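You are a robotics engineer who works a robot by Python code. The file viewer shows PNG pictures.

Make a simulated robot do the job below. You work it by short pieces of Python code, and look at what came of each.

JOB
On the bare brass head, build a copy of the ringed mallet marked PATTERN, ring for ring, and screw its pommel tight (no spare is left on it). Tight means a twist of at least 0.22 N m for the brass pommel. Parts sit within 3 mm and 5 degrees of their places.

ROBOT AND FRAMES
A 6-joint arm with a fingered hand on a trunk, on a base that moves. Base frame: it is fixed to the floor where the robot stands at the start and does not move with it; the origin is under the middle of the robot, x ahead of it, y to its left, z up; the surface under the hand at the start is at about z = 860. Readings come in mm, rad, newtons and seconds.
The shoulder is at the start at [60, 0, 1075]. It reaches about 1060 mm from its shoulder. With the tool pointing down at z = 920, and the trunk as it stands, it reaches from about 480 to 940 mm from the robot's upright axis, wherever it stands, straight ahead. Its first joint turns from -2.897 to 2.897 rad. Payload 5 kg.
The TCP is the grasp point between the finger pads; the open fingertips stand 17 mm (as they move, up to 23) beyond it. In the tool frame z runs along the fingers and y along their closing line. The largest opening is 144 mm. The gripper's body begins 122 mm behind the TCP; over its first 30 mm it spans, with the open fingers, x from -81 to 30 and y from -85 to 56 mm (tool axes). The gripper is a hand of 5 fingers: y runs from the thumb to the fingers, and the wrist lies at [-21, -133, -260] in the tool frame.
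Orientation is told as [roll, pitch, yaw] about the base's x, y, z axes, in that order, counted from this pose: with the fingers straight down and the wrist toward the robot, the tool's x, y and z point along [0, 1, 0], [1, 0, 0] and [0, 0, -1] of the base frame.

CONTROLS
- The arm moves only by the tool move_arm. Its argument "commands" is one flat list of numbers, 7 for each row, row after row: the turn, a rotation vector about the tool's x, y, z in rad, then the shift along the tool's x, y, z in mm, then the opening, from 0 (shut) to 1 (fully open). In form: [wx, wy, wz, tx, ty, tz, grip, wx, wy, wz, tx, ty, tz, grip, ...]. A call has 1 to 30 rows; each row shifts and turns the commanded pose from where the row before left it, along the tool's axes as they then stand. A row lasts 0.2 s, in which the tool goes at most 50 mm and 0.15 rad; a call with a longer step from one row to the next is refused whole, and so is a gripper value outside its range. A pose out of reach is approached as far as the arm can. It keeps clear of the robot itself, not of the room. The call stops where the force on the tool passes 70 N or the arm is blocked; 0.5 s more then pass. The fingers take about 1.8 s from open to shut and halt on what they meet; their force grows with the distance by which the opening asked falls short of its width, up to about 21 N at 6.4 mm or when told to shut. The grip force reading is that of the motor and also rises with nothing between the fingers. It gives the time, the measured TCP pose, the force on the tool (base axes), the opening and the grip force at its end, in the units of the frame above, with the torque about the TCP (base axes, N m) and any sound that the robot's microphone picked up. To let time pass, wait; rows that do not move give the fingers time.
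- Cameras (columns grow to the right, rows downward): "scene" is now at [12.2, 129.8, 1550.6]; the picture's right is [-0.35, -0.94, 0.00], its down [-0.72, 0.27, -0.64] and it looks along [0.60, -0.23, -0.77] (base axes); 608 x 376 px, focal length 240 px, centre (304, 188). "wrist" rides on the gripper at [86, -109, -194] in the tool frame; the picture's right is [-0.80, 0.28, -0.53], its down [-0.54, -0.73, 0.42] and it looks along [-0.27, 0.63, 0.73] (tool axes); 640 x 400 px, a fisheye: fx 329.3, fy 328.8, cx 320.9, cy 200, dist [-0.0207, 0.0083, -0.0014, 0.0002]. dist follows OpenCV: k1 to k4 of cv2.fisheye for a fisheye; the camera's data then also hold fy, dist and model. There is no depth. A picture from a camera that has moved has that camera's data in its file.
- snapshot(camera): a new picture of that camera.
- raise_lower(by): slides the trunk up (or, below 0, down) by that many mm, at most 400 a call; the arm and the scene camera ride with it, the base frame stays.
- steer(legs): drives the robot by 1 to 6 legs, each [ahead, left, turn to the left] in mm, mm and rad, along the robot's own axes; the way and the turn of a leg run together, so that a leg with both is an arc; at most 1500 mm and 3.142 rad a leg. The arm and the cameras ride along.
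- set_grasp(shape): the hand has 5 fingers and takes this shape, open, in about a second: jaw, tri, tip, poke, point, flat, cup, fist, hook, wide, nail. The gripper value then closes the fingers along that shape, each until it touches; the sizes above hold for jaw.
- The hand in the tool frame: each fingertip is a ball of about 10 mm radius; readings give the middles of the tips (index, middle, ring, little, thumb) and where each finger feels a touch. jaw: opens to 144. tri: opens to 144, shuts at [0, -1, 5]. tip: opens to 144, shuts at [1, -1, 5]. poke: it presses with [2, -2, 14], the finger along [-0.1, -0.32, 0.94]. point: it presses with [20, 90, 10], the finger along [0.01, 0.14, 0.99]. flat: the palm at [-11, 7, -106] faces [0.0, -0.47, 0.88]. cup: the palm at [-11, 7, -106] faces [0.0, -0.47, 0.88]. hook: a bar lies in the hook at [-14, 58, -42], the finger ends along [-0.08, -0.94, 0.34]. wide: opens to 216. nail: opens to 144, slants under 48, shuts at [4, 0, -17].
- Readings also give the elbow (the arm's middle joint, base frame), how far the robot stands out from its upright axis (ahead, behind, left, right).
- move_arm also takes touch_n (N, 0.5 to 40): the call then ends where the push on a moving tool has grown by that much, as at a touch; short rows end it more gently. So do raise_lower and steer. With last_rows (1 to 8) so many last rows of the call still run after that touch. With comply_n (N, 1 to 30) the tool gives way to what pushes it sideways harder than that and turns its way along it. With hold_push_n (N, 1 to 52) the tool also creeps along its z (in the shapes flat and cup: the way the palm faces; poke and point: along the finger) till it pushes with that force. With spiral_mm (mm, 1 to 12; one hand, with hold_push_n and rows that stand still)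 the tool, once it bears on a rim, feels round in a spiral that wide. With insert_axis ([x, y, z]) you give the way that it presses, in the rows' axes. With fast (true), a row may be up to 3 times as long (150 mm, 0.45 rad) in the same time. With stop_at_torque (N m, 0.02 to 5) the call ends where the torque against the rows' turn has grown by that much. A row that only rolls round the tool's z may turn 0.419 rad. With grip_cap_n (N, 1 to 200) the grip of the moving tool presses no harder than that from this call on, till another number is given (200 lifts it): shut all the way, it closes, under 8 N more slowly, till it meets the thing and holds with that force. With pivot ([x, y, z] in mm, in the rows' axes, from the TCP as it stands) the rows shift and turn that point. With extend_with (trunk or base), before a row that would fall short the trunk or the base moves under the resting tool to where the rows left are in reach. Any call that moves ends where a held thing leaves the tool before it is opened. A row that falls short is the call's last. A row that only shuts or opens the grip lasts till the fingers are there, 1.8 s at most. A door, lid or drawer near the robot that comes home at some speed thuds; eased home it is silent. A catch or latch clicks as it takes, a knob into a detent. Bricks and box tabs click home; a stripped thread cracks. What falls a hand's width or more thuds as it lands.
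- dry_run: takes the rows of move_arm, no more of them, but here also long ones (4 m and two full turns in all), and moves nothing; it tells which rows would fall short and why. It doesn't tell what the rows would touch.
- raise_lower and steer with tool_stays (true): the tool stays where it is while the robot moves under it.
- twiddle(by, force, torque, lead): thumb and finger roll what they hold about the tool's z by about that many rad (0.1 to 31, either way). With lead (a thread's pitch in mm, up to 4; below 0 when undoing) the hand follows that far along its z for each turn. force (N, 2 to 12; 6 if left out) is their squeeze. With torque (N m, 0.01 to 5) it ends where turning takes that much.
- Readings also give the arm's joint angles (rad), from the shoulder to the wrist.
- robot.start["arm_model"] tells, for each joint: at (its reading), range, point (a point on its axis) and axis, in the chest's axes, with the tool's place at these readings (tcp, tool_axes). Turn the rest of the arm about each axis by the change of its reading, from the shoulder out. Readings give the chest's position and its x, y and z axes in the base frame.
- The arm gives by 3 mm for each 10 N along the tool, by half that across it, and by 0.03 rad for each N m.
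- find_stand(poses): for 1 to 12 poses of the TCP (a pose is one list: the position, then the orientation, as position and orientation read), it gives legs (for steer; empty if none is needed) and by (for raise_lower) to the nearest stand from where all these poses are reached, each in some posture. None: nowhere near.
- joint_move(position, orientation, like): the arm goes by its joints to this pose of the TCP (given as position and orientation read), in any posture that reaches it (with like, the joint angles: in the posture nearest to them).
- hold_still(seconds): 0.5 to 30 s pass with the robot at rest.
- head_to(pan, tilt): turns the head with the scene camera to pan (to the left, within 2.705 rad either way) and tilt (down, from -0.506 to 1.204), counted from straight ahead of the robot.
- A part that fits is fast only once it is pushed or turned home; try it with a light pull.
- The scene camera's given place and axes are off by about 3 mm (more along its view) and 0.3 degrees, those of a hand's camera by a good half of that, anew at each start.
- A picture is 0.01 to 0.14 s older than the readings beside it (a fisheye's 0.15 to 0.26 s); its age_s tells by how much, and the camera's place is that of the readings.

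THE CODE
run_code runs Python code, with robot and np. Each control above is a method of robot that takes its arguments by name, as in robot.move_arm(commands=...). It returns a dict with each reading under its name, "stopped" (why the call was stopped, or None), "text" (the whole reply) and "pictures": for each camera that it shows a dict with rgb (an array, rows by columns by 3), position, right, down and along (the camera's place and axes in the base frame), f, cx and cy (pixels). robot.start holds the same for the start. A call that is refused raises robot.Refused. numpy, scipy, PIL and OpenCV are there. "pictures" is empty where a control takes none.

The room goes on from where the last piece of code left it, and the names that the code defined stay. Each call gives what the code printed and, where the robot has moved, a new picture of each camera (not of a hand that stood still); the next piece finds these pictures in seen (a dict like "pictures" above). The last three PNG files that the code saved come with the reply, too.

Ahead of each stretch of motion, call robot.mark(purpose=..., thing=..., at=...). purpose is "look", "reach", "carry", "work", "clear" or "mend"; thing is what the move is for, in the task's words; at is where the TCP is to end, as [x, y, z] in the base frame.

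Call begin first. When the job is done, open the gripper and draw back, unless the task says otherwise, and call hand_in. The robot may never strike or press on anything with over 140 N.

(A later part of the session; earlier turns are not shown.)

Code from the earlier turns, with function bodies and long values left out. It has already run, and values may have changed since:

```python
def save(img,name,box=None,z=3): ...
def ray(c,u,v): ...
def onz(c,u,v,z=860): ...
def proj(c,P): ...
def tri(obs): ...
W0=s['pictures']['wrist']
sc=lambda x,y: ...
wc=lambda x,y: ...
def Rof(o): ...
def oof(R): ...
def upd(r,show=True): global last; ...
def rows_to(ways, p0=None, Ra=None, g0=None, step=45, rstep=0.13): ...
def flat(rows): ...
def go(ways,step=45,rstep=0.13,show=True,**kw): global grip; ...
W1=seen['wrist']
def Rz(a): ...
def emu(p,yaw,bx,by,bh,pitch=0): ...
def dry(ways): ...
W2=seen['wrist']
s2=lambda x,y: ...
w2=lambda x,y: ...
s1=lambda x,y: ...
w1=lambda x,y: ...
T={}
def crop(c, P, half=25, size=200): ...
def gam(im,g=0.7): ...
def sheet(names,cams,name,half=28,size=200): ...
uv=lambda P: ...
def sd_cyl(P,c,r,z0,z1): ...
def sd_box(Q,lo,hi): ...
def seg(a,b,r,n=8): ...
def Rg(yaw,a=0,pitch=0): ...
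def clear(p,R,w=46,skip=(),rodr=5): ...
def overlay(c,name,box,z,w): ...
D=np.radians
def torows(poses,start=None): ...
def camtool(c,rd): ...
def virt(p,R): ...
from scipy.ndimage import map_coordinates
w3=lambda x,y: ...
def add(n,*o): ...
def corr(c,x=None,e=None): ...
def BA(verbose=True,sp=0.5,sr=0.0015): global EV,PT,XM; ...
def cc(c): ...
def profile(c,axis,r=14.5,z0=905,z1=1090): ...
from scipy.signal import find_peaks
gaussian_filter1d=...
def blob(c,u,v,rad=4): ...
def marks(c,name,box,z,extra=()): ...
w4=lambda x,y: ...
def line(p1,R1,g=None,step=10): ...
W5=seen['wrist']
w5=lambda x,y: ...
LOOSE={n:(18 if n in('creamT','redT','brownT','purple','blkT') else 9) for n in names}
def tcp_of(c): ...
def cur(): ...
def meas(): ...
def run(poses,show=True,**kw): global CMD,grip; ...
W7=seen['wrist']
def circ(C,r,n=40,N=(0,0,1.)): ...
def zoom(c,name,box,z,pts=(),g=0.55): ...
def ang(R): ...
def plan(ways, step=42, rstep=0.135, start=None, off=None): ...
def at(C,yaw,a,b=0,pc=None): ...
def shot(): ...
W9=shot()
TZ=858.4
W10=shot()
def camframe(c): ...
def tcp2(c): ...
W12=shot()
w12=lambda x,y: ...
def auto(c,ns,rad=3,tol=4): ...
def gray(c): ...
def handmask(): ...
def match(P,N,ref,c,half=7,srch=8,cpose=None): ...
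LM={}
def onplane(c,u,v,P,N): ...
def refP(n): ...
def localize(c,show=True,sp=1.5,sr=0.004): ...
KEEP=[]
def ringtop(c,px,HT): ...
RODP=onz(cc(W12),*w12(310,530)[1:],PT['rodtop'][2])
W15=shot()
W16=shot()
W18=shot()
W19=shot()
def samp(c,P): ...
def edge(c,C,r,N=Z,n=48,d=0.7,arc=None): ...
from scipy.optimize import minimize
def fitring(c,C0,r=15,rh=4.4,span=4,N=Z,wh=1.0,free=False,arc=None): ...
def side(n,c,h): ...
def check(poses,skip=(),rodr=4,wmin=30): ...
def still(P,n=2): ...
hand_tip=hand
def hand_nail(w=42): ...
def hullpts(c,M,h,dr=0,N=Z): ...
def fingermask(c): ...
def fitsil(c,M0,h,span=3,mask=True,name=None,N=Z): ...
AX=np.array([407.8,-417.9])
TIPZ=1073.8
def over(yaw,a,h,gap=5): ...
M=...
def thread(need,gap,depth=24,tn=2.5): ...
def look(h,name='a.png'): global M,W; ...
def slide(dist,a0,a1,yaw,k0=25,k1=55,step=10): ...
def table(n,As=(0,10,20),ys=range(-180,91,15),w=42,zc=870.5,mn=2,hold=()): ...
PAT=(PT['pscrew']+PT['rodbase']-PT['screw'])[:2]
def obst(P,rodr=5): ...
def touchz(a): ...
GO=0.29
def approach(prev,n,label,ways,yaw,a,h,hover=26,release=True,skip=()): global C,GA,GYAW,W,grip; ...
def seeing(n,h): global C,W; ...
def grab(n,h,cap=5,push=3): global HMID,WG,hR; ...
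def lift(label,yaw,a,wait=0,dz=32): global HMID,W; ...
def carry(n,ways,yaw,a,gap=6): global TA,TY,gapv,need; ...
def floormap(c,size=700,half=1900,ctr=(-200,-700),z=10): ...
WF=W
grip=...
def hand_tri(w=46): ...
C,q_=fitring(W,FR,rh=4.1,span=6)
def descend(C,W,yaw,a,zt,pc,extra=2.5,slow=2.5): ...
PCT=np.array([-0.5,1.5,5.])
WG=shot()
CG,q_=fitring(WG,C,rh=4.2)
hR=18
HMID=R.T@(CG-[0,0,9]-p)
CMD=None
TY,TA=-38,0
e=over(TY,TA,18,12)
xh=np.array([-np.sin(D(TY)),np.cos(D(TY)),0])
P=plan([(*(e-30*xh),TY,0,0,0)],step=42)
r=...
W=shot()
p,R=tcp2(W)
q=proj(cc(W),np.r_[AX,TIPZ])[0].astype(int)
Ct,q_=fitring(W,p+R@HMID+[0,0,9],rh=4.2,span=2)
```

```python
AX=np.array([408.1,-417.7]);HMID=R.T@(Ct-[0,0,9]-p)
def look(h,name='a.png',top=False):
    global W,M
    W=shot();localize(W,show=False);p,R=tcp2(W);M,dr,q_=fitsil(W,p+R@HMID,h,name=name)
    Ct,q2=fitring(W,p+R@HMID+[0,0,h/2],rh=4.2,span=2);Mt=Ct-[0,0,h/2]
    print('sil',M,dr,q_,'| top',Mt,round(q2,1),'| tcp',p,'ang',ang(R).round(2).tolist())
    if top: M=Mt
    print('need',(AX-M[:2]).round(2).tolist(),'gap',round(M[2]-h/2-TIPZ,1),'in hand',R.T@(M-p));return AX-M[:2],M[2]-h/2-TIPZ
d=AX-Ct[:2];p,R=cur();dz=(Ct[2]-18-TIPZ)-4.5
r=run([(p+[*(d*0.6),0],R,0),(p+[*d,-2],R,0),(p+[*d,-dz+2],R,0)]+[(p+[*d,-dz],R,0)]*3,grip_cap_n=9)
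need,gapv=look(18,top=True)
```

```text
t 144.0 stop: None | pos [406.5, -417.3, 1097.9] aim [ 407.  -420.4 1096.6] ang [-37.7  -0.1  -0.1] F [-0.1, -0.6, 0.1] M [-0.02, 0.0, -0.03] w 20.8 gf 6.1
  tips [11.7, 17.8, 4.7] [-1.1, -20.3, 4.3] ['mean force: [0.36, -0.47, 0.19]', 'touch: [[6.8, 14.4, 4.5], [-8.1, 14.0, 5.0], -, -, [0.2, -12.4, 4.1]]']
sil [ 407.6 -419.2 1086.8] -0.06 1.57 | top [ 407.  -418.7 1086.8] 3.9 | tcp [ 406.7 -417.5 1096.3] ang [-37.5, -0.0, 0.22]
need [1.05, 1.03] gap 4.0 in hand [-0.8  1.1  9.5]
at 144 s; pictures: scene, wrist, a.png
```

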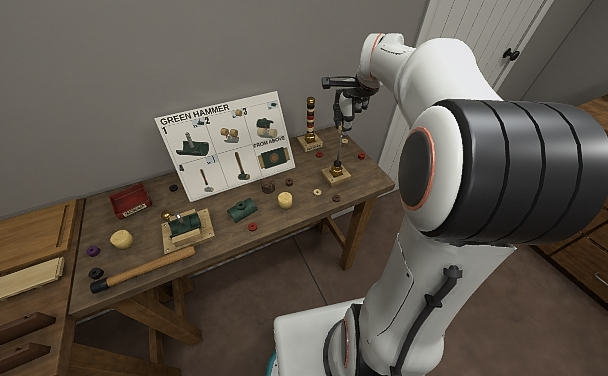

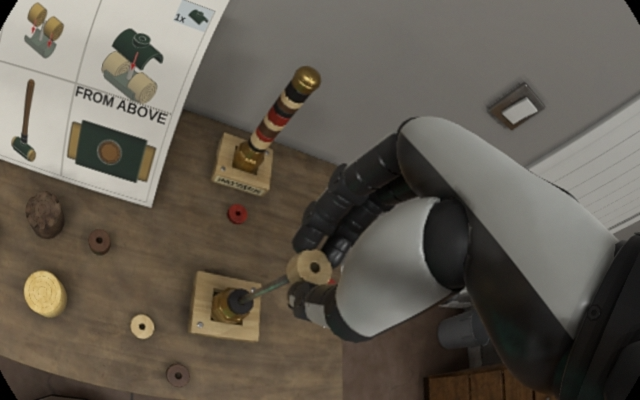

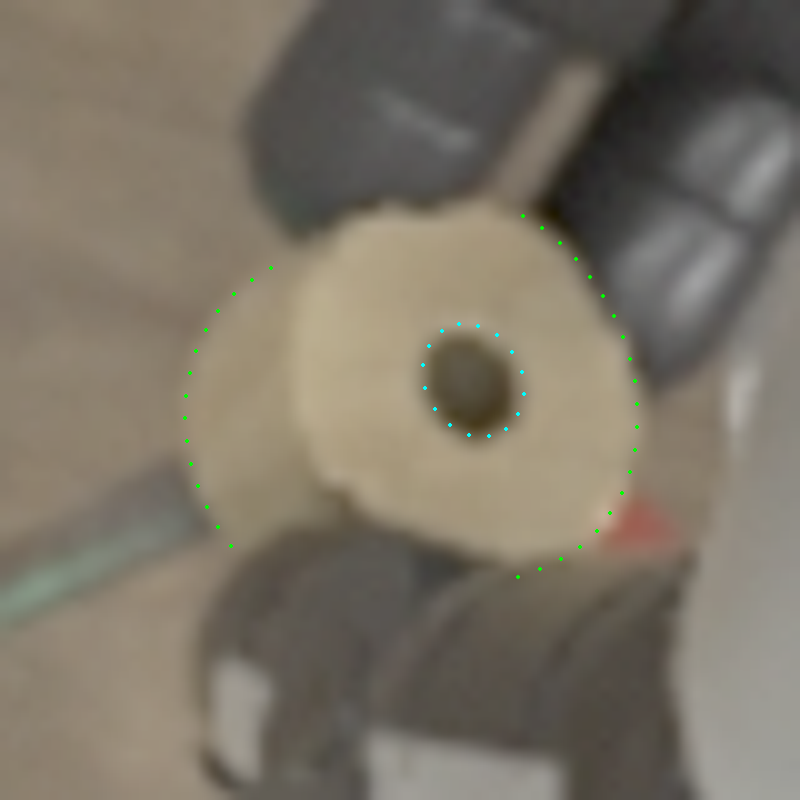

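```python
def nudge(need,dz=1.2):
    p,R=cur();return run([(p+[need[0],need[1],-dz],R,0)]*3,show=False)
def thread(need,gap,depth=24,tn=2.2):
    p,R=cur();q=p+[need[0],need[1],0]
    ks=[max(0,gap-1.2)/2]+list(gap+np.arange(-1.2,2.9,0.7))+list(gap+np.array([4.5,7,9.5,11.5,12.5,13.3,14.1,14.9,15.7,17,20]))+[gap+depth]
    return run([(q+[0,0,-k],R,0) for k in ks],touch_n=tn)
nudge([0.9,1.1]);need,gapv=look(18,top=True)
if np.linalg.norm(need)<0.6:
    r=thread(need,gapv);need,gapv=look(18,top=True)
```

```text
sil [ 409.4 -418.3 1085.7] -0.07 1.57 | top [ 408.9 -417.9 1085.7] 4.0 | tcp [ 408.5 -416.6 1095.3] ang [-37.54, 0.04, 0.16]
need [-0.77, 0.2] gap 2.9 in hand [-0.8  1.1  9.5]
at 145 s; pictures: scene, wrist, a.png
```

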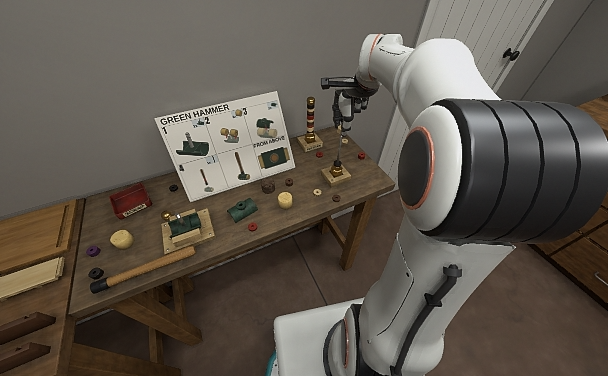

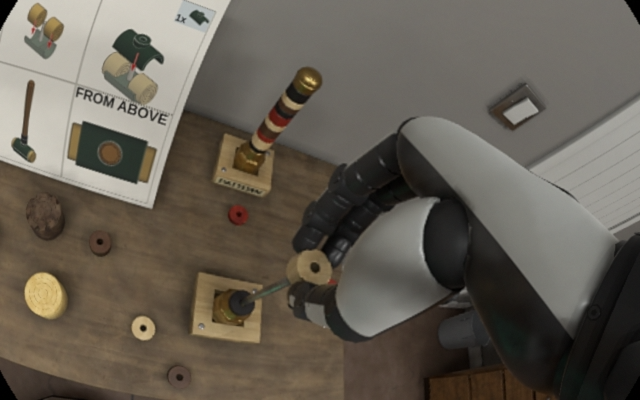

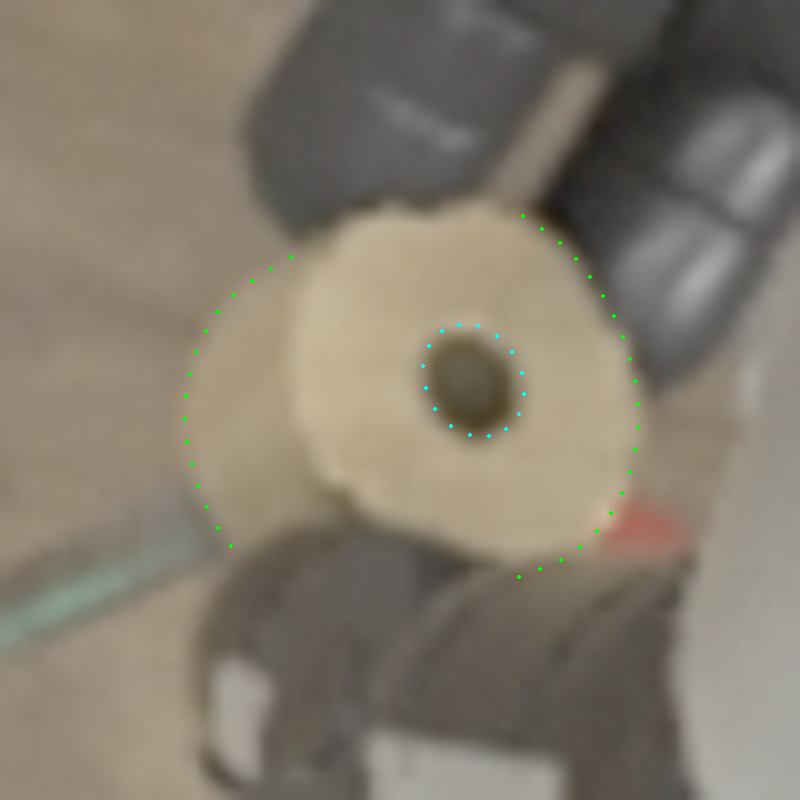

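```python
r=thread([-0.6,0.2],gapv);need,gapv=look(18,top=True)
```

```text
t 149.0 stop: None | pos [408.0, -416.9, 1070.4] aim [ 407.3 -419.1 1068.5] ang [-37.7  -0.1  -0.1] F [-0.9, 0.0, 0.1] M [0.01, 0.02, -0.01] w 22.2 gf 5.9
  tips [12.6, 19.0, 4.8] [1.5, -22.4, 4.6] ['touch: [[7.1, 13.6, 4.2], [-8.0, 12.4, 4.6], -, -, [0.8, -13.6, 3.9]]']
sil [ 409.4 -418.4 1062. ] -0.14 1.63 | top [ 409.3 -417.8 1062. ] 3.4 | tcp [ 408.4 -417.  1071.5] ang [-37.52, -0.01, 0.18]
need [-1.21, 0.13] gap -20.8 in hand [-0.1  1.3  9.5]
at 149 s; pictures: scene, wrist, a.png
```

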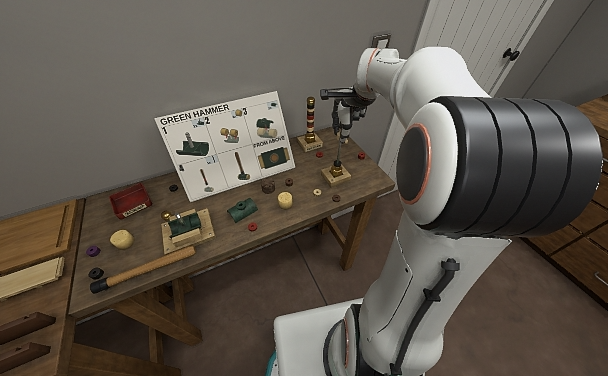

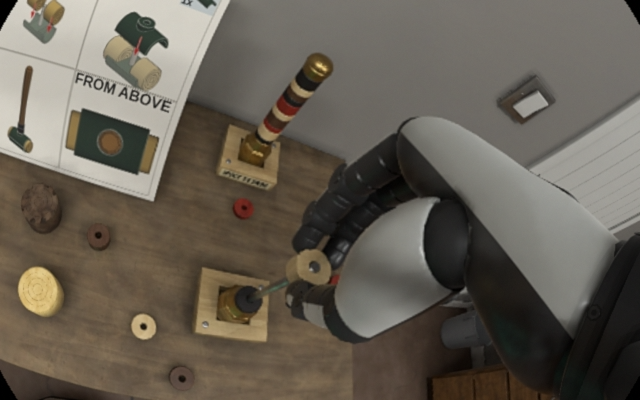

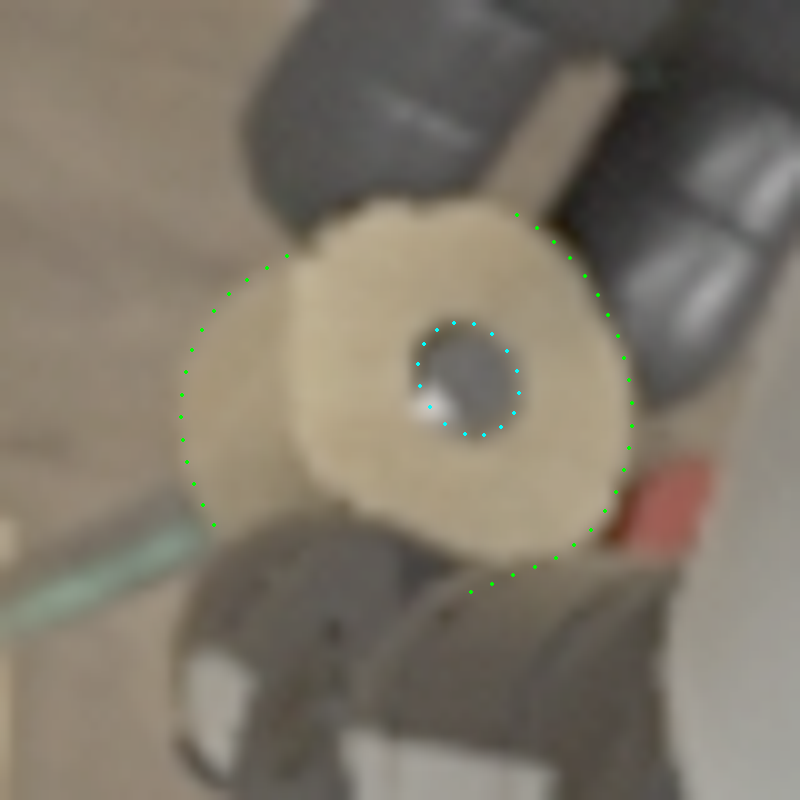

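```python
p,R=cur()
r=run(line(p+[0,0,-92],R,0.0,step=10),touch_n=4)
W=shot();localize(W);p,R=tcp2(W);print('bottom',(p+R@HMID)[2]-9)
zoom(W,'a.png',(250,130,450,350),5,[RODP])
table_old=table
hand=hand_nail;PC=np.array([3.7,-1.3,-16.7])
table('redt',As=(0,5,10),ys=range(-130,-70,5));table('redB',As=(5,),ys=range(-90,46,15));hand=hand_tri
```

```text
t 153.1 stop: None | pos [405.5, -417.1, 977.6] aim [ 407.3 -419.1  976.5] ang [-37.6  -0.1   0.1] F [0.1, 0.6, -0.3] M [-0.02, -0.03, 0.0] w 18.1 gf 6.1
  tips [12.4, 17.5, 6.3] [-0.6, -22.2, 5.3] ['touch: [[7.1, 14.6, 6.4], [-6.7, 14.5, 4.7], -, -, [-0.1, -12.8, 5.2]]']
loc n 22 e [1.5 1.2 3.6] [-0.01, 0.12, 0.05] med px 0.14544240782492857 sd [0.5 0.4 0.4] tcp [ 408.1 -416.1  981.2] [-37.59, -0.01, 0.06]
bottom 962.6470660419019
redt 0 -130:10pblo -125:15pblo -120:10boar -90:11boar -85:12pblo -80:7pblo
redt 5 -130:11pblo -125:15boar -120:7boar -100:9boar -95:18boar -90:18pblo -85:13pblo -80:9pblo -75:4pblo
redt 10 -130:12pblo -125:11boar -120:7boar -115:8boar -110:12boar -105:18boar -100:26bloc -95:23pblo -90:19pblo -85:14pblo -80:9pblo -75:5pblo
redB 5 -90:34y2 -75:38y2 -60:50y2 -45:47y2 -30:37y2 -15:35y2 0:43y2 15:47y2 30:55y2 45:57crad
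at 153 s; pictures: scene, wrist, a.png
```

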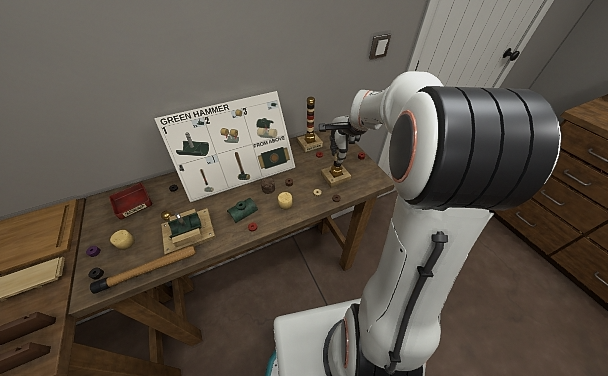

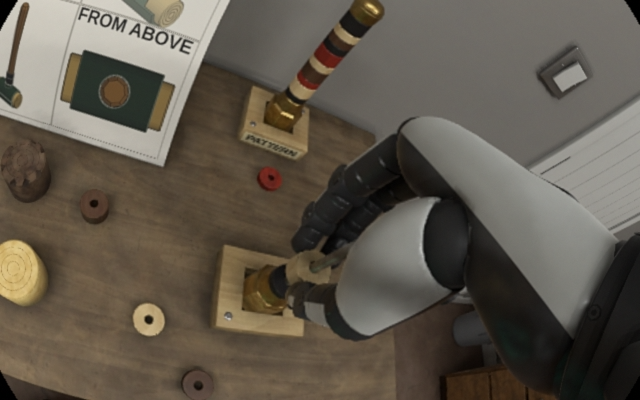

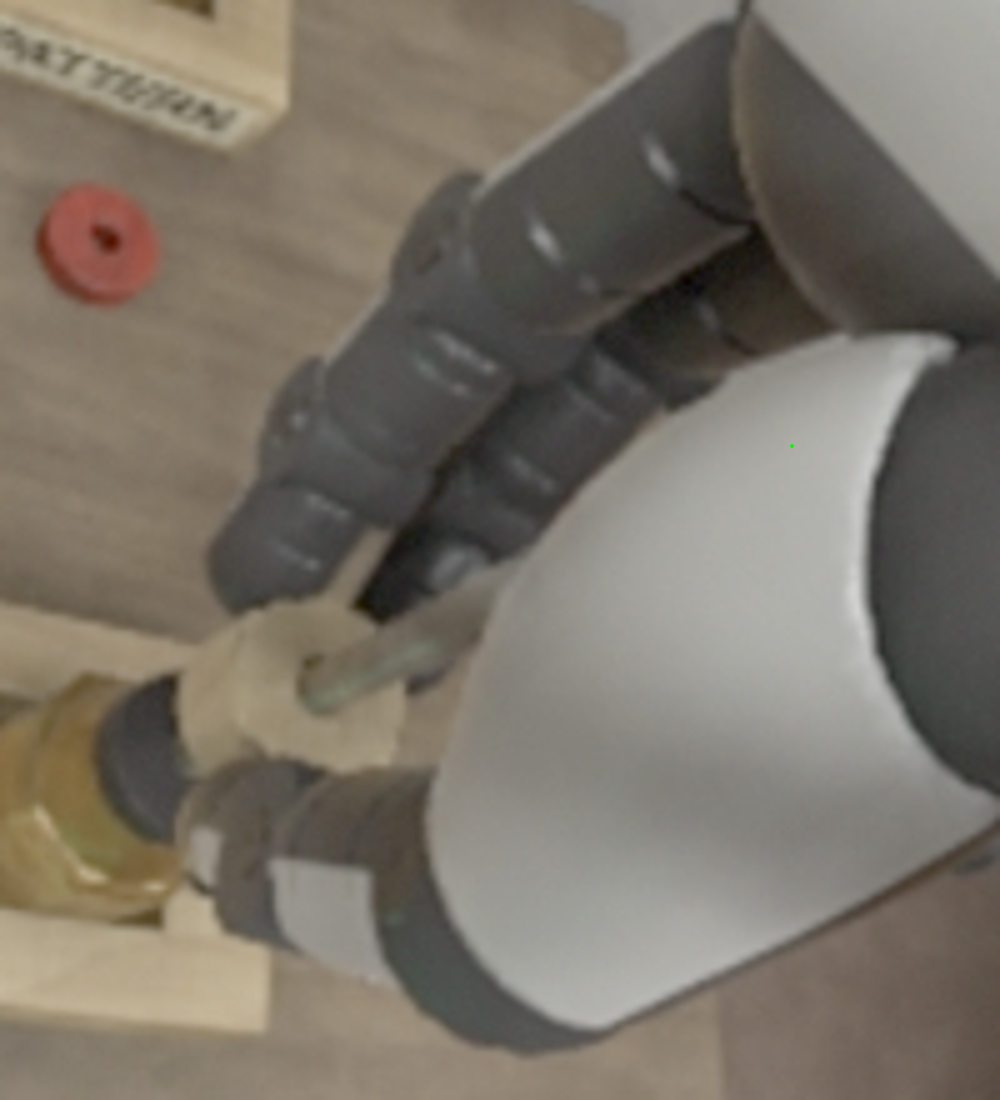

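```python
def fith(c,P,h0):
    im=c.setdefault('_s',np.sqrt(c['rgb'].astype(float)))
    S=lambda q:np.stack([map_coordinates(im[...,k],[q[:,1],q[:,0]],order=1,mode='nearest') for k in range(3)],1)
    def sc_(x):
        Q,n=hullpts(c,np.array([P[0]+x[0],P[1]+x[1],TZ+h0/2]),x[2],x[3]);return -np.sqrt(np.linalg.norm(S(Q+0.8*n)-S(Q-0.8*n),axis=1)+0.05).mean()
    x=min([np.array([a,b,h0,0.]) for a in range(-4,5) for b in range(-4,5)],key=sc_)
    so=minimize(sc_,x,method='Nelder-Mead',options=dict(initial_simplex=x+np.vstack([np.zeros(4),np.diag([.5,.5,1.5,.3])]),xatol=.02,fatol=1e-5))
    d=c['position']-P;return round(so.x[2],1),round(so.x[3],1),round(np.degrees(np.arcsin(d[2]/np.linalg.norm(d)))),round(np.linalg.norm(d))
for n,cs in (('redt',(W0,W2,W7,W9,W10,W19)),('redB',(W0,W12,W15,W16)),('blkB',(W1,)),('brownt',(W2,)),('redT',(W5,W9,W10,WF))):
    print(n,[fith(c,np.array([*T[n][:2],TZ+5]),18 if n=='redT' else 9) for c in cs])
for c in (W19,W18,W):
    zs,pr=profile(cc(c),PAT,r=15);pr=np.sqrt(pr)
    g=np.linalg.norm(gaussian_filter1d(pr,3,axis=0,order=1),axis=1);pk,_=find_peaks(g,height=0.05,distance=20)
    print([float(zs[i]) for i in pk])
```

```text
redt [(np.float64(4.4), np.float64(0.4), 31, 931), (np.float64(7.3), np.float64(0.4), 48, 642), (np.float64(9.9), np.float64(-0.6), 47, 364), (np.float64(9.8), np.float64(-0.5), 47, 344), (np.float64(8.6), np.float64(0.0), 42, 338), (np.float64(7.6), np.float64(0.3), 49, 373)]
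redB [(np.float64(8.8), np.float64(-0.1), 53, 599), (np.float64(5.7), np.float64(1.2), 54, 558), (np.float64(5.4), np.float64(1.2), 56, 536), (np.float64(5.1), np.float64(1.4), 56, 536)]
blkB [(np.float64(5.1), np.float64(-1.3), 46, 663)]
brownt [(np.float64(7.6), np.float64(0.6), 69, 512)]
redT [(np.float64(17.7), np.float64(-0.1), 38, 365), (np.float64(18.0), np.float64(-0.5), 32, 470), (np.float64(18.4), np.float64(-0.6), 29, 472), (np.float64(14.1), np.float64(0.6), 66, 452)]
[907.0, 912.25, 932.5, 940.5, 959.75, 969.5, 987.0, 997.75, 1015.5, 1023.75, 1035.0, 1042.75]
[906.0, 912.25, 928.0, 933.25, 940.5, 961.75, 971.0, 987.0, 998.5, 1016.75, 1024.25, 1035.25, 1046.75, 1062.5, 1074.0, 1082.25]
[906.5, 912.0, 932.75, 940.5, 960.5, 969.75, 986.75, 998.0, 1016.0, 1024.0, 1035.0, 1045.75, 1062.25, 1079.25, 1084.75]
at 153 s; pictures: none, as the robot has not moved
```

```python
TH=9.7
def release_and_shape(prev,ways,shape,gopen=0.34):
    global grip,hand,CMD
    p,R=cur();g0=grip;grip=gopen;P=plan([(*w,0,gopen) for w in ways],step=45);grip=g0;rel=[(p,R,gopen)]
    if not check(rel+P,skip=('stack',),wmin=45): return False
    robot.mark(purpose='clear',thing=prev,at=[float(x) for x in ways[-1][:3]]);run(rel);run(P,show=False)
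    return True
def shape(sh):
    global grip,hand,PC,GO
    r=upd(robot.set_grasp(shape=sh),False);grip=1.0
    hand={'nail':hand_nail,'tri':hand_tri,'tip':hand_tip}[sh];PC={'nail':np.array([3.7,-1.3,-16.7]),'tri':PCT,'tip':np.array([0.3,-0.8,5.3])}[sh];GO=0.29 if sh=='nail' else 0.34
def touchz(a):
    if hand is hand_nail: return TZ-4.7+0.03*abs(a) if a>-3 else TZ-4.7+0.1*abs(a)
    return TZ+17.7
def goto(n,label,ways,yaw,a,h,hover=26,skip=(),gr=None):
    global GYAW,GA
    GYAW,GA=yaw,a;g=at([*T[n][:2],870],yaw,a);g[2]=touchz(a)+hover
    P=plan([(*w,0,GO) for w in ways]+[(g[0],g[1],g[2]+18,yaw,a,0,GO),(g[0],g[1],g[2],yaw,a,0,GO)],step=42,off=np.array([-1.2,0,1.5]))
    if not check(P,skip=skip,wmin=42): return False
    robot.mark(purpose='reach',thing=label,at=[float(g[0]),float(g[1]),float(touchz(a))]);run(still(P,2))
    seeing(n,h);return True
p=cur()[0];STACK=959
if release_and_shape('thick cream ring',[(p[0],p[1],1080,-42,0),(440,-428,1118,-62,3)],'nail'):
    robot.mark(purpose='reach',thing='thin red ring',at=[544,-467,854]);shape('nail')
    goto('redt','thin red ring',[(530,-460,1075,-90,7)],-94,7,TH)
```

```text
7 rows 0rod 12rod 20rod 19rod 22rod 28rod 33rod | every row is in reach
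t 154.8 stop: None | pos [405.6, -416.9, 978.3] aim [ 407.3 -419.1  976.5] ang [-37.8   0.   -0.1] F [0.3, -0.6, -0.3] M [-0.02, -0.02, 0.01] w 49.8 gf 0.0
  tips [13.0, 36.0, 6.9] [-0.3, -36.4, 4.4] ['mean force: [0.08, 0.03, -0.11]']
9 rows 65rod 67rod 78rod 67pat 62rod 47rod 33rod 32rod 25_red | every row is in reach
t 162.2 stop: None | pos [539.7, -466.5, 880.9] aim [ 541.4 -468.5  881.4] ang [-94.   7.  -0.] F [-0.6, -0.8, -0.1] M [-0.02, 0.02, -0.04] w 41.4 gf 0.1
  tips [1.4, 31.8, -15.7] [1.4, -32.2, -17.9] ['mean force: [-0.2, -0.11, -0.09]']
ring [ 545.  -471.2  868.1] 3.2 map [ 544.3 -467.4  868.4] off [ 1.4 -1.3 -1.6]
at 162 s; pictures: scene, wrist, a.png
```

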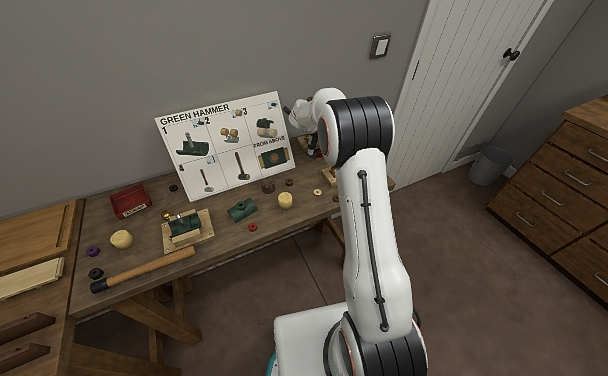

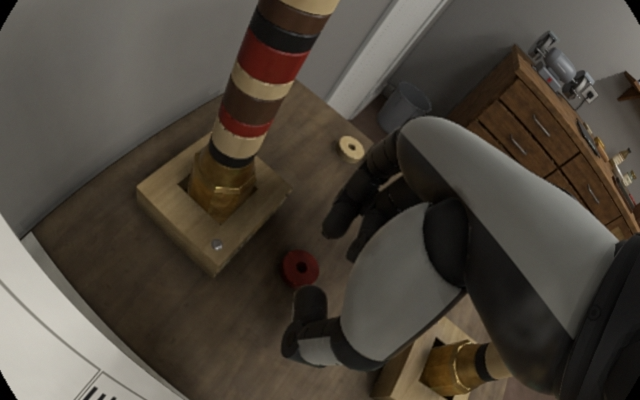

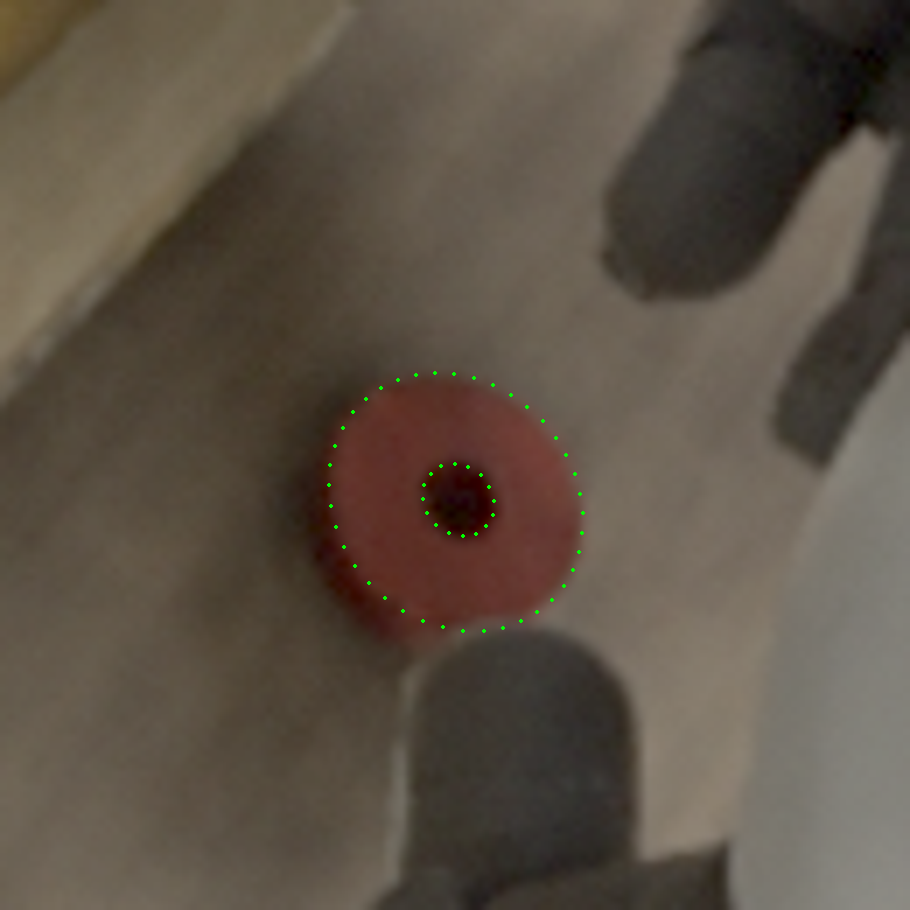

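```python
def intool(c,h,zt):
    # ring centre in the tool frame, for a TCP that stands at height zt
    p,R=tcp2(c);dz=p[2]-zt;Ct,q_=fitring(c,np.r_[(p+R@PC)[:2],TZ+h+dz],rh=4.2,span=4);return R.T@(Ct-[0,0,h/2]-p),Ct,p,R
def grab(n,h,label,cap=5,push=3):
    global WG,HMID,hR,grip
    hR=h;zt=touchz(GA);r=run(descend(C,W,GYAW,GA,zt,PC,extra=4,slow=3),touch_n=2.5)
    if not r['stopped']: print('no touch');return False
    WG=shot();EV[id(WG)]=np.zeros(6);KEEP.append(WG);m,Ct,p,R=intool(WG,h,zt)
    e=(Ct-(p+R@PC));xh=np.array([-np.sin(D(GYAW)),np.cos(D(GYAW)),0]);yh=np.array([np.cos(D(GYAW)),np.sin(D(GYAW)),0])
    print('touch z',r['position'][2],round(p[2],1),'ring in tool',m,'ex',round(e@xh,1),'ey',round(e@yh,1))
    p,R=cur()
    if abs(e@xh)>1.0 or abs(e@yh)>2.5:
        d=(e@xh)*xh*0.9+(e@yh)*yh*0.7;run([(p+d+[0,0,0.6],R,grip),(p+d,R,grip)],show=False);p,R=cur()
    if push: r=run([(p,R,0.0)],grip_cap_n=cap,hold_push_n=push)
    else: r=run([(p,R,0.0)]*2,grip_cap_n=cap)
    WG=shot();EV[id(WG)]=np.zeros(6);KEEP.append(WG);HMID,Ct,p,R=intool(WG,h,zt);print('HMID',HMID)
    return r['gripper_force']>2.5
def lift(label,yaw,a,dz=30):
    global W,HMID
    robot.mark(purpose='carry',thing=label,at=[408,-418,float(STACK)])
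    p,R=cur();Q=Rg(D(yaw),D(a))
    r=run(line(p+[0,0,dz],Q,0.0,step=8))
    W=shot();EV[id(W)]=np.zeros(6);KEEP.append(W);p,R=tcp2(W);M,dr,q_=fitsil(W,p+R@HMID,hR,name='a.png');Ct,_=fitring(W,p+R@HMID+[0,0,hR/2],rh=4.2,span=2);print('now sil',R.T@(M-p),dr,q_,'top',R.T@(Ct-[0,0,hR/2]-p))
if grab('redt',TH,'thin red ring'): lift('thin red ring',GYAW,GA)
```

```text
t 164.5 stop: stopped in row 8: the force on the tool changed by as much as was asked; the commanded pose now lies on the row's line, as far along as the tool got | pos [544.5, -472.8, 853.8] aim [ 544.7 -473.7  849.1] ang [-93.9   7.   -0. ] F [0.4, 0.3, 1.0] M [0.0, 0.01, 0.01] w 41.6 gf 0.0
  tips [1.4, 31.8, -15.7] [1.4, -32.2, -17.9] ['touch: [-, -, -, -, [-3.5, -24.0, -5.9]]', "stopped in row 8: the force on the tool changed by as much as was asked; the commanded pose now lies on the row's line, as far along as the tool got"]
touch z 853.8 854.5 ring in tool [ 0.9 -3.1 -9.3] ex -1.9 ey -1.8
t 166.9 stop: None | pos [542.5, -471.0, 853.7] aim [ 543.1 -472.3  853.8] ang [-93.9   7.2  -0. ] F [-0.2, -0.9, 2.7] M [0.01, -0.01, 0.01] w 23.9 gf 5.3
  tips [4.4, 20.5, -16.0] [2.5, -25.3, -18.5] ['touch: [[2.9, 13.7, -13.2], -, -, -, [2.8, -16.1, -13.7]]']
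HMID [ 3.  -1.6 -9. ]
t 168.2 stop: None | pos [542.4, -471.3, 882.1] aim [ 542.5 -471.   883.7] ang [-93.9   7.   -0. ] F [0.1, -0.2, 0.2] M [0.02, -0.02, -0.01] w 23.1 gf 5.1
  tips [4.2, 19.6, -16.8] [3.8, -25.3, -17.9] ['touch: [[1.6, 13.2, -16.3], -, -, -, [5.1, -16.2, -16.0]]']
now sil [ 3.7 -1.7 -8.9] -0.38 1.7 top [ 4.  -2.2 -8.9]
at 168 s; pictures: scene, wrist, a.png
```

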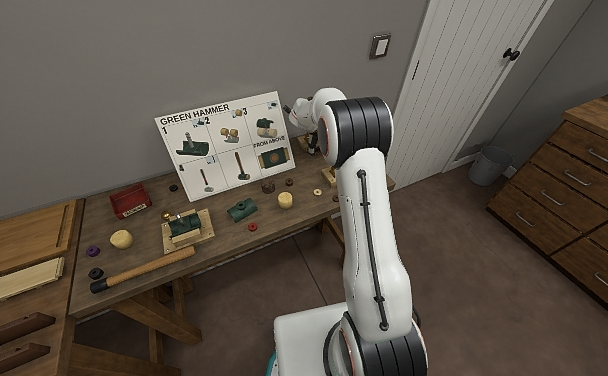

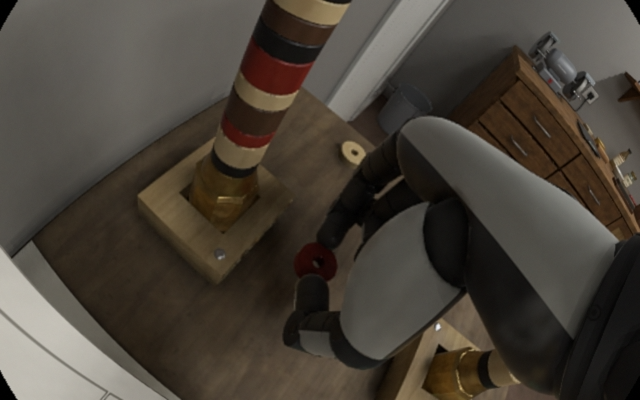

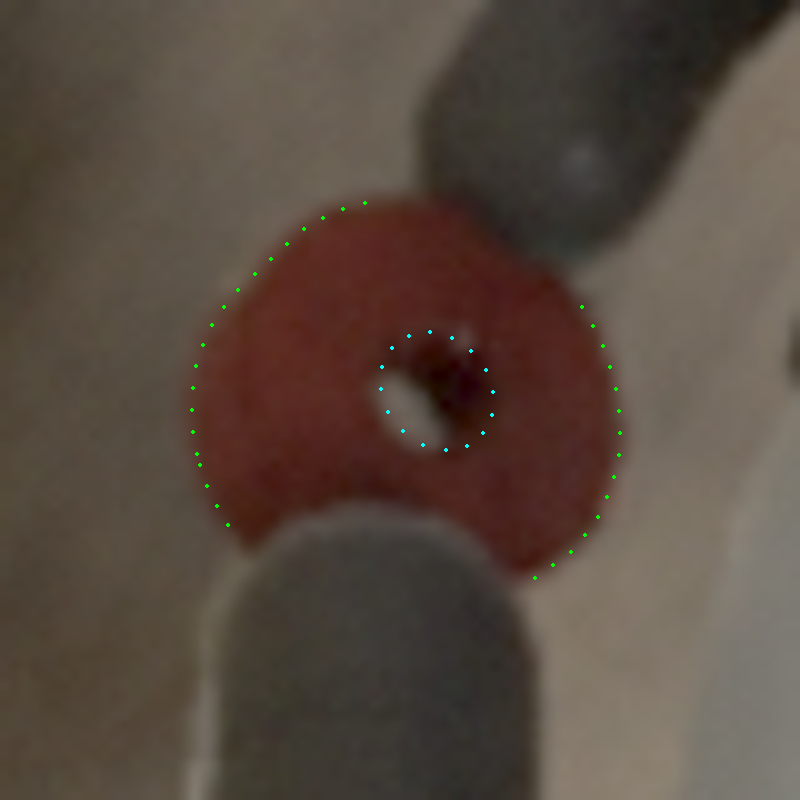

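```python
LM.pop('redt',None)
def carry(n,ways,yaw,a,gap=5,top=False,off=(-1.2,-0.8,0.5)):
    global need,gapv,TY,TA
    TY,TA=yaw,a;LOOSE.pop(n,None);LM.pop(n,None);e=over(yaw,a,hR,gap)
    d=np.array(ways[-1][:2])-e[:2];d=d/np.linalg.norm(d)*4
    P=plan([(*w,0,0) for w in ways]+[(e[0]+d[0],e[1]+d[1],e[2]+14,yaw,a,0,0),(e[0],e[1],e[2]+5,yaw,a,0,0)],step=40,off=np.array(off))
    P.append((e+off,P[-1][1],0.0))
    if not check(P,wmin=23): return False
    r=run(still(P,2))
    if r['stopped'] or r['gripper_force']<2: return False
    need,gapv=look(hR,top=top)
    if np.linalg.norm(need)>0.7:
        nudge(need*0.9,dz=min(1.2,max(0,gapv-2.5)));need,gapv=look(hR,top=top)
    return True
carry('redt',[(535,-468,1000,-88,7),(470,-440,1098,-58,7)],-42,7)
```

```text
11 rows 32rod 31rod 42rod 59rod 58rod 59rod 50rod 35rod 25rod 18rod 14rod | every row is in reach
t 170.9 stop: None | pos [406.4, -421.9, 1075.1] aim [ 406.8 -420.9 1074.8] ang [-42.    7.    0.1] F [-0.5, -0.1, 1.0] M [0.01, 0.01, 0.03] w 23.2 gf 4.7
  tips [4.2, 19.6, -16.8] [3.8, -25.3, -17.9] ['mean force: [0.24, -0.16, -0.58]', 'touch: [[3.1, 12.1, -15.9], -, -, -, [4.7, -15.5, -16.0]]']
sil [ 408.3 -418.2 1082. ] -0.05 1.46 | top [ 408.  -417.9 1082. ] 2.8 | tcp [ 407.8 -421.5 1072.6] ang [-41.72, 7.04, 0.2]
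need [-0.18, 0.54] gap 3.3 in hand [ 3.9 -1.8 -8.9]
at 171 s; pictures: scene, wrist, a.png
```

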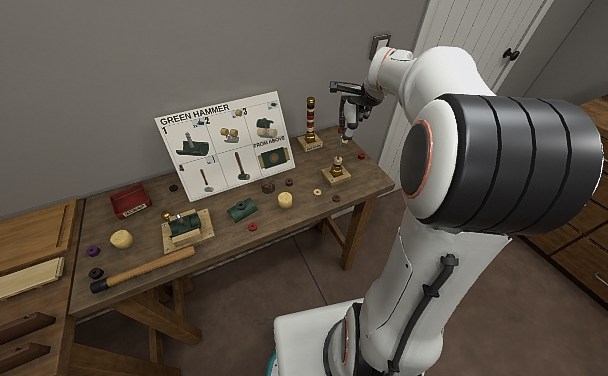

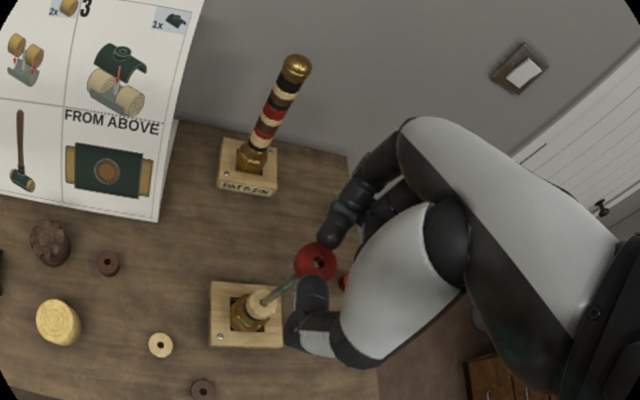

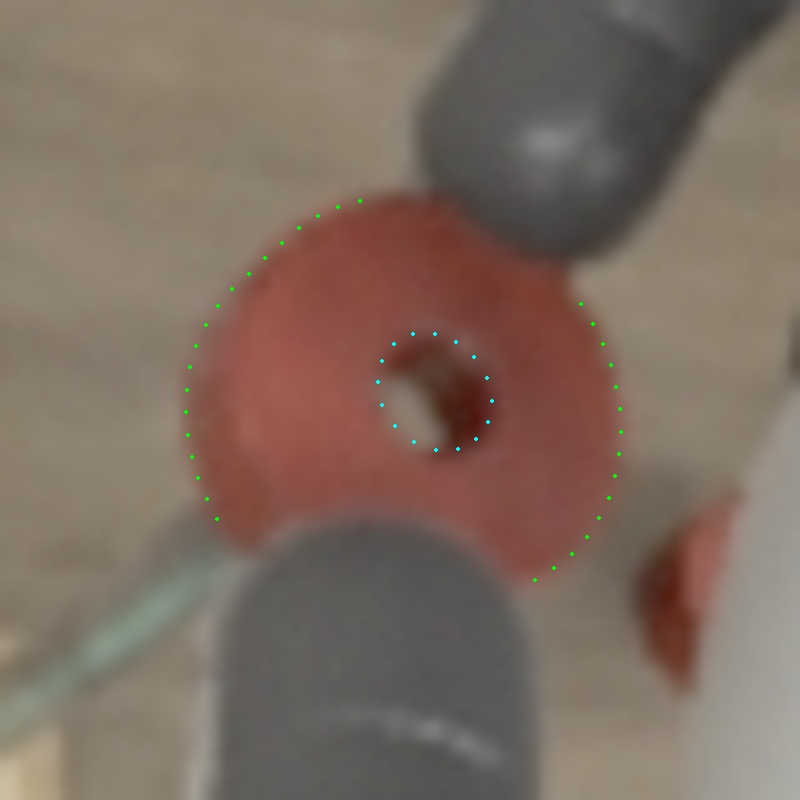

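```python
r=thread([-0.1,0.35],gapv);need,gapv=look(hR)
if not r['stopped'] and r['gripper_force']>2 and gapv<-17:
    dist=gapv+TIPZ-STACK+1.5;print(dist)
    r=run(slide(dist,7,20,TY,18,58),touch_n=3.5);need,gapv=look(hR);print('bottom',gapv+TIPZ)
```

```text
t 175.2 stop: None | pos [406.3, -421.2, 1046.7] aim [ 406.7 -420.6 1047.5] ang [-42.    7.1   0.2] F [0.6, -0.8, -0.1] M [0.01, 0.0, -0.02] w 23.2 gf 5.4
  tips [4.2, 19.6, -16.8] [3.8, -25.3, -17.9] ['touch: [[3.0, 11.4, -15.8], -, -, -, [5.5, -16.0, -15.0]]']
sil [ 408.3 -417.4 1055.8] -0.15 1.59 | top [ 408.2 -417.3 1055.8] 3.1 | tcp [ 407.4 -420.4 1046.5] ang [-41.86, 7.14, 0.27]
need [-0.2, -0.33] gap -22.8 in hand [ 3.9 -1.4 -8.9]
93.45182209569725
t 179.8 stop: stopped in row 10: the force on the tool changed by as much as was asked; the commanded pose now lies on the row's line, as far along as the tool got | pos [407.9, -419.0, 952.7] aim [ 409.4 -417.6  954.1] ang [-41.8  19.6   0.2] F [0.1, -1.1, 2.5] M [0.03, 0.06, 0.01] w 23.4 gf 5.2
  tips [4.2, 19.6, -16.8] [3.7, -23.6, -19.3] ['touch: [[3.2, 12.7, -17.4], -, -, -, [4.5, -15.1, -16.2]]', "stopped in row 10: the force on the tool changed by as much as was asked; the commanded pose now lies on the row's line, as far along as the tool got"]
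sil [ 408.8 -416.7  962.9] -0.17 1.8 | top [ 408.3 -416.   962.9] 2.4 | tcp [ 409.5 -417.6  953.4] ang [-41.79, 19.57, 0.28]
need [-0.67, -1.03] gap -115.7 in hand [ 3.4 -1.2 -8.9]
bottom 958.0726389782066
at 180 s; pictures: scene, wrist, a.png
```

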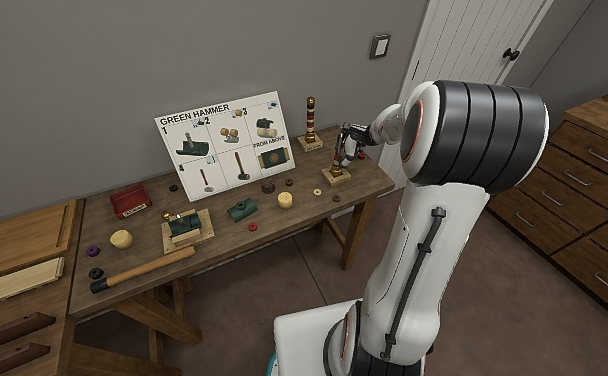

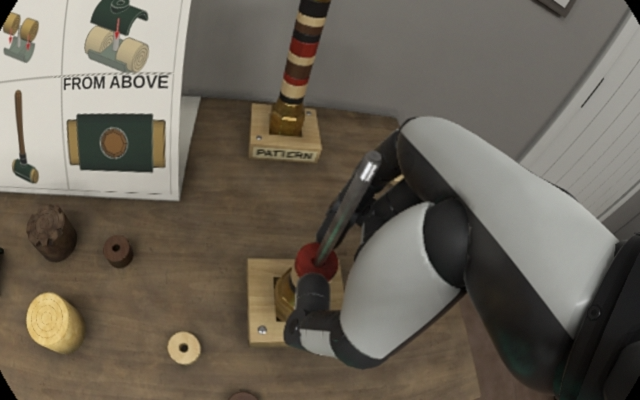

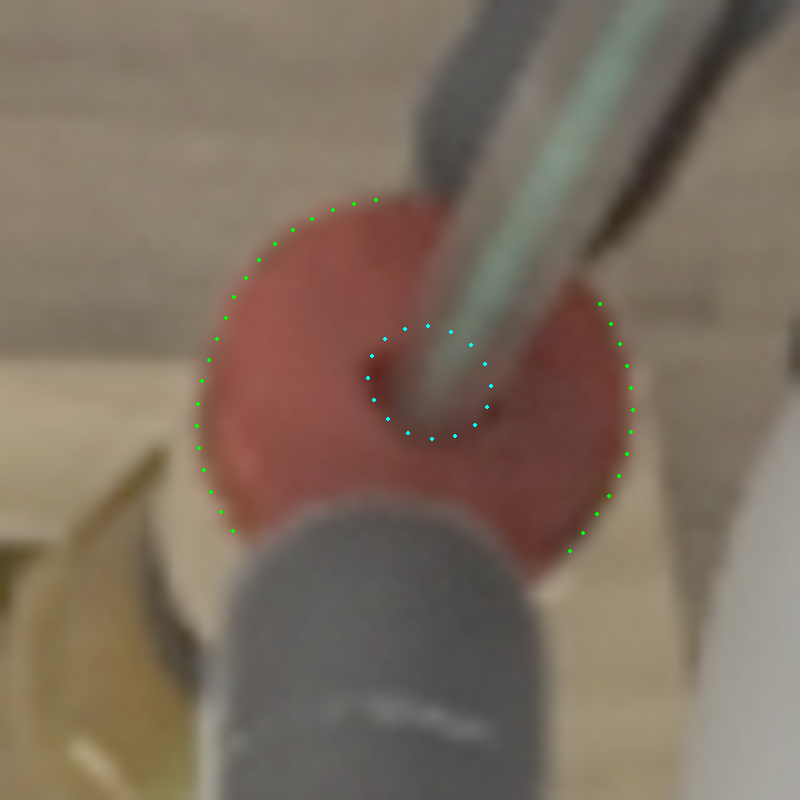

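```python
STACK=968;hand=hand_tri;PC=PCT
table('brownT',As=(0,),ys=range(-120,46,10),w=49,zc=871);table('redT',As=(0,),ys=range(-60,31,10),w=49,zc=871);table('blkT',As=(0,),ys=range(-130,121,10),w=49,zc=871)
hand=hand_nail;PC=np.array([3.7,-1.3,-16.7])
table('creamt2',As=(7,),ys=range(-70,11,10));table('creamt1',As=(-5,0,7),ys=range(-180,91,15));table('brownt',As=(0,7),ys=range(-180,91,15))
```

```text
brownT 0 -90:3bb -80:11bb -70:16y2 -60:11y2 -50:10y2 -40:10y2 -30:13y2 -20:18y2 -10:20boar 0:20boar 10:21boar 20:14bb 30:7bb
redT 0 -60:9rod -40:14rod -30:37rod -20:52_cre -10:52_cre 0:51_cre 10:51_cre 20:54_cre 30:59_cre
blkT 0 -110:4hand -100:12hand -90:18hand -80:14y1 -70:12y1 -60:11hand -50:5hand 60:8hand 70:16hand 80:20hand 90:15hand 100:10hand 110:5hand
creamt2 7 -70:37pat -60:59_red -50:51_red -40:44_red -30:40_red -20:37_red -10:37_red 0:41_red 10:47_red
creamt1 -5 -180:10_bro -135:8_bro -60:8bloc -45:12bloc -30:14bloc -15:13head 0:11_bro 15:3_bro 45:7_bro
creamt1 0 -180:11_bro -165:3_bro -135:8_bro -60:7bloc -45:7bloc -30:9bloc -15:7stac 0:10_bro 15:3_bro 45:7_bro
creamt1 7 -180:12_bro -165:3_bro -135:7_bro -120:3bloc -60:3bloc -30:3bloc
brownt 0 -180:10_cre -165:3_cre -135:7_cre -120:19_cre -105:32_cre -90:21bloc -75:8bloc 0:4bloc 15:3_cre 45:8_cre 60:13bloc 75:5rod
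brownt 7 -180:9_cre -135:8_cre -120:20_cre -105:34_cre -90:24bloc -75:10bloc
at 180 s; pictures: none, as the robot has not moved
```

```python
p=cur()[0]
if release_and_shape('thin red ring',[(p[0]-3,p[1]-4,1010,-40,18),(p[0]+2,p[1]+2,1085,-34,9),(450,-352,1105,-22,2)],'tri',gopen=0.29):
    robot.mark(purpose='reach',thing='thick brown ring',at=[510,-262,876]);shape('tri')
    goto('brownT','thick brown ring',[(500,-275,1050,-16,0)],-15,0,18,hover=32)
```

```text
7 rows 14rod 15rod 16rod 16rod 27rod 47rod 70rod | every row is in reach
t 181.7 stop: None | pos [408.7, -418.3, 952.7] aim [ 409.4 -417.6  954.1] ang [-41.8  19.6   0.2] F [0.4, -0.1, -0.2] M [0.04, -0.01, 0.0] w 40.2 gf 0.1
  tips [3.1, 29.9, -15.7] [3.1, -32.5, -17.1] ['mean force: [0.15, -0.33, 0.82]']
7 rows 77rod 86rod 98rod 89boar 67bb 41_bro 23_bro | every row is in reach
t 186.6 stop: None | pos [510.5, -259.3, 907.0] aim [ 507.6 -261.   909.6] ang [-15.2   0.1   0.3] F [0.3, -0.8, 0.1] M [-0.01, 0.04, 0.02] w 49.3 gf 0.1
  tips [12.4, 32.4, 4.9] [0.2, -34.3, 4.0] ['mean force: [0.2, -0.15, -0.42]']
ring [ 509.4 -261.6  876.4] 3.15 map [ 510.1 -261.9  875.3] off [-1.7 -1.2  4. ]
at 187 s; pictures: scene, wrist, a.png
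```

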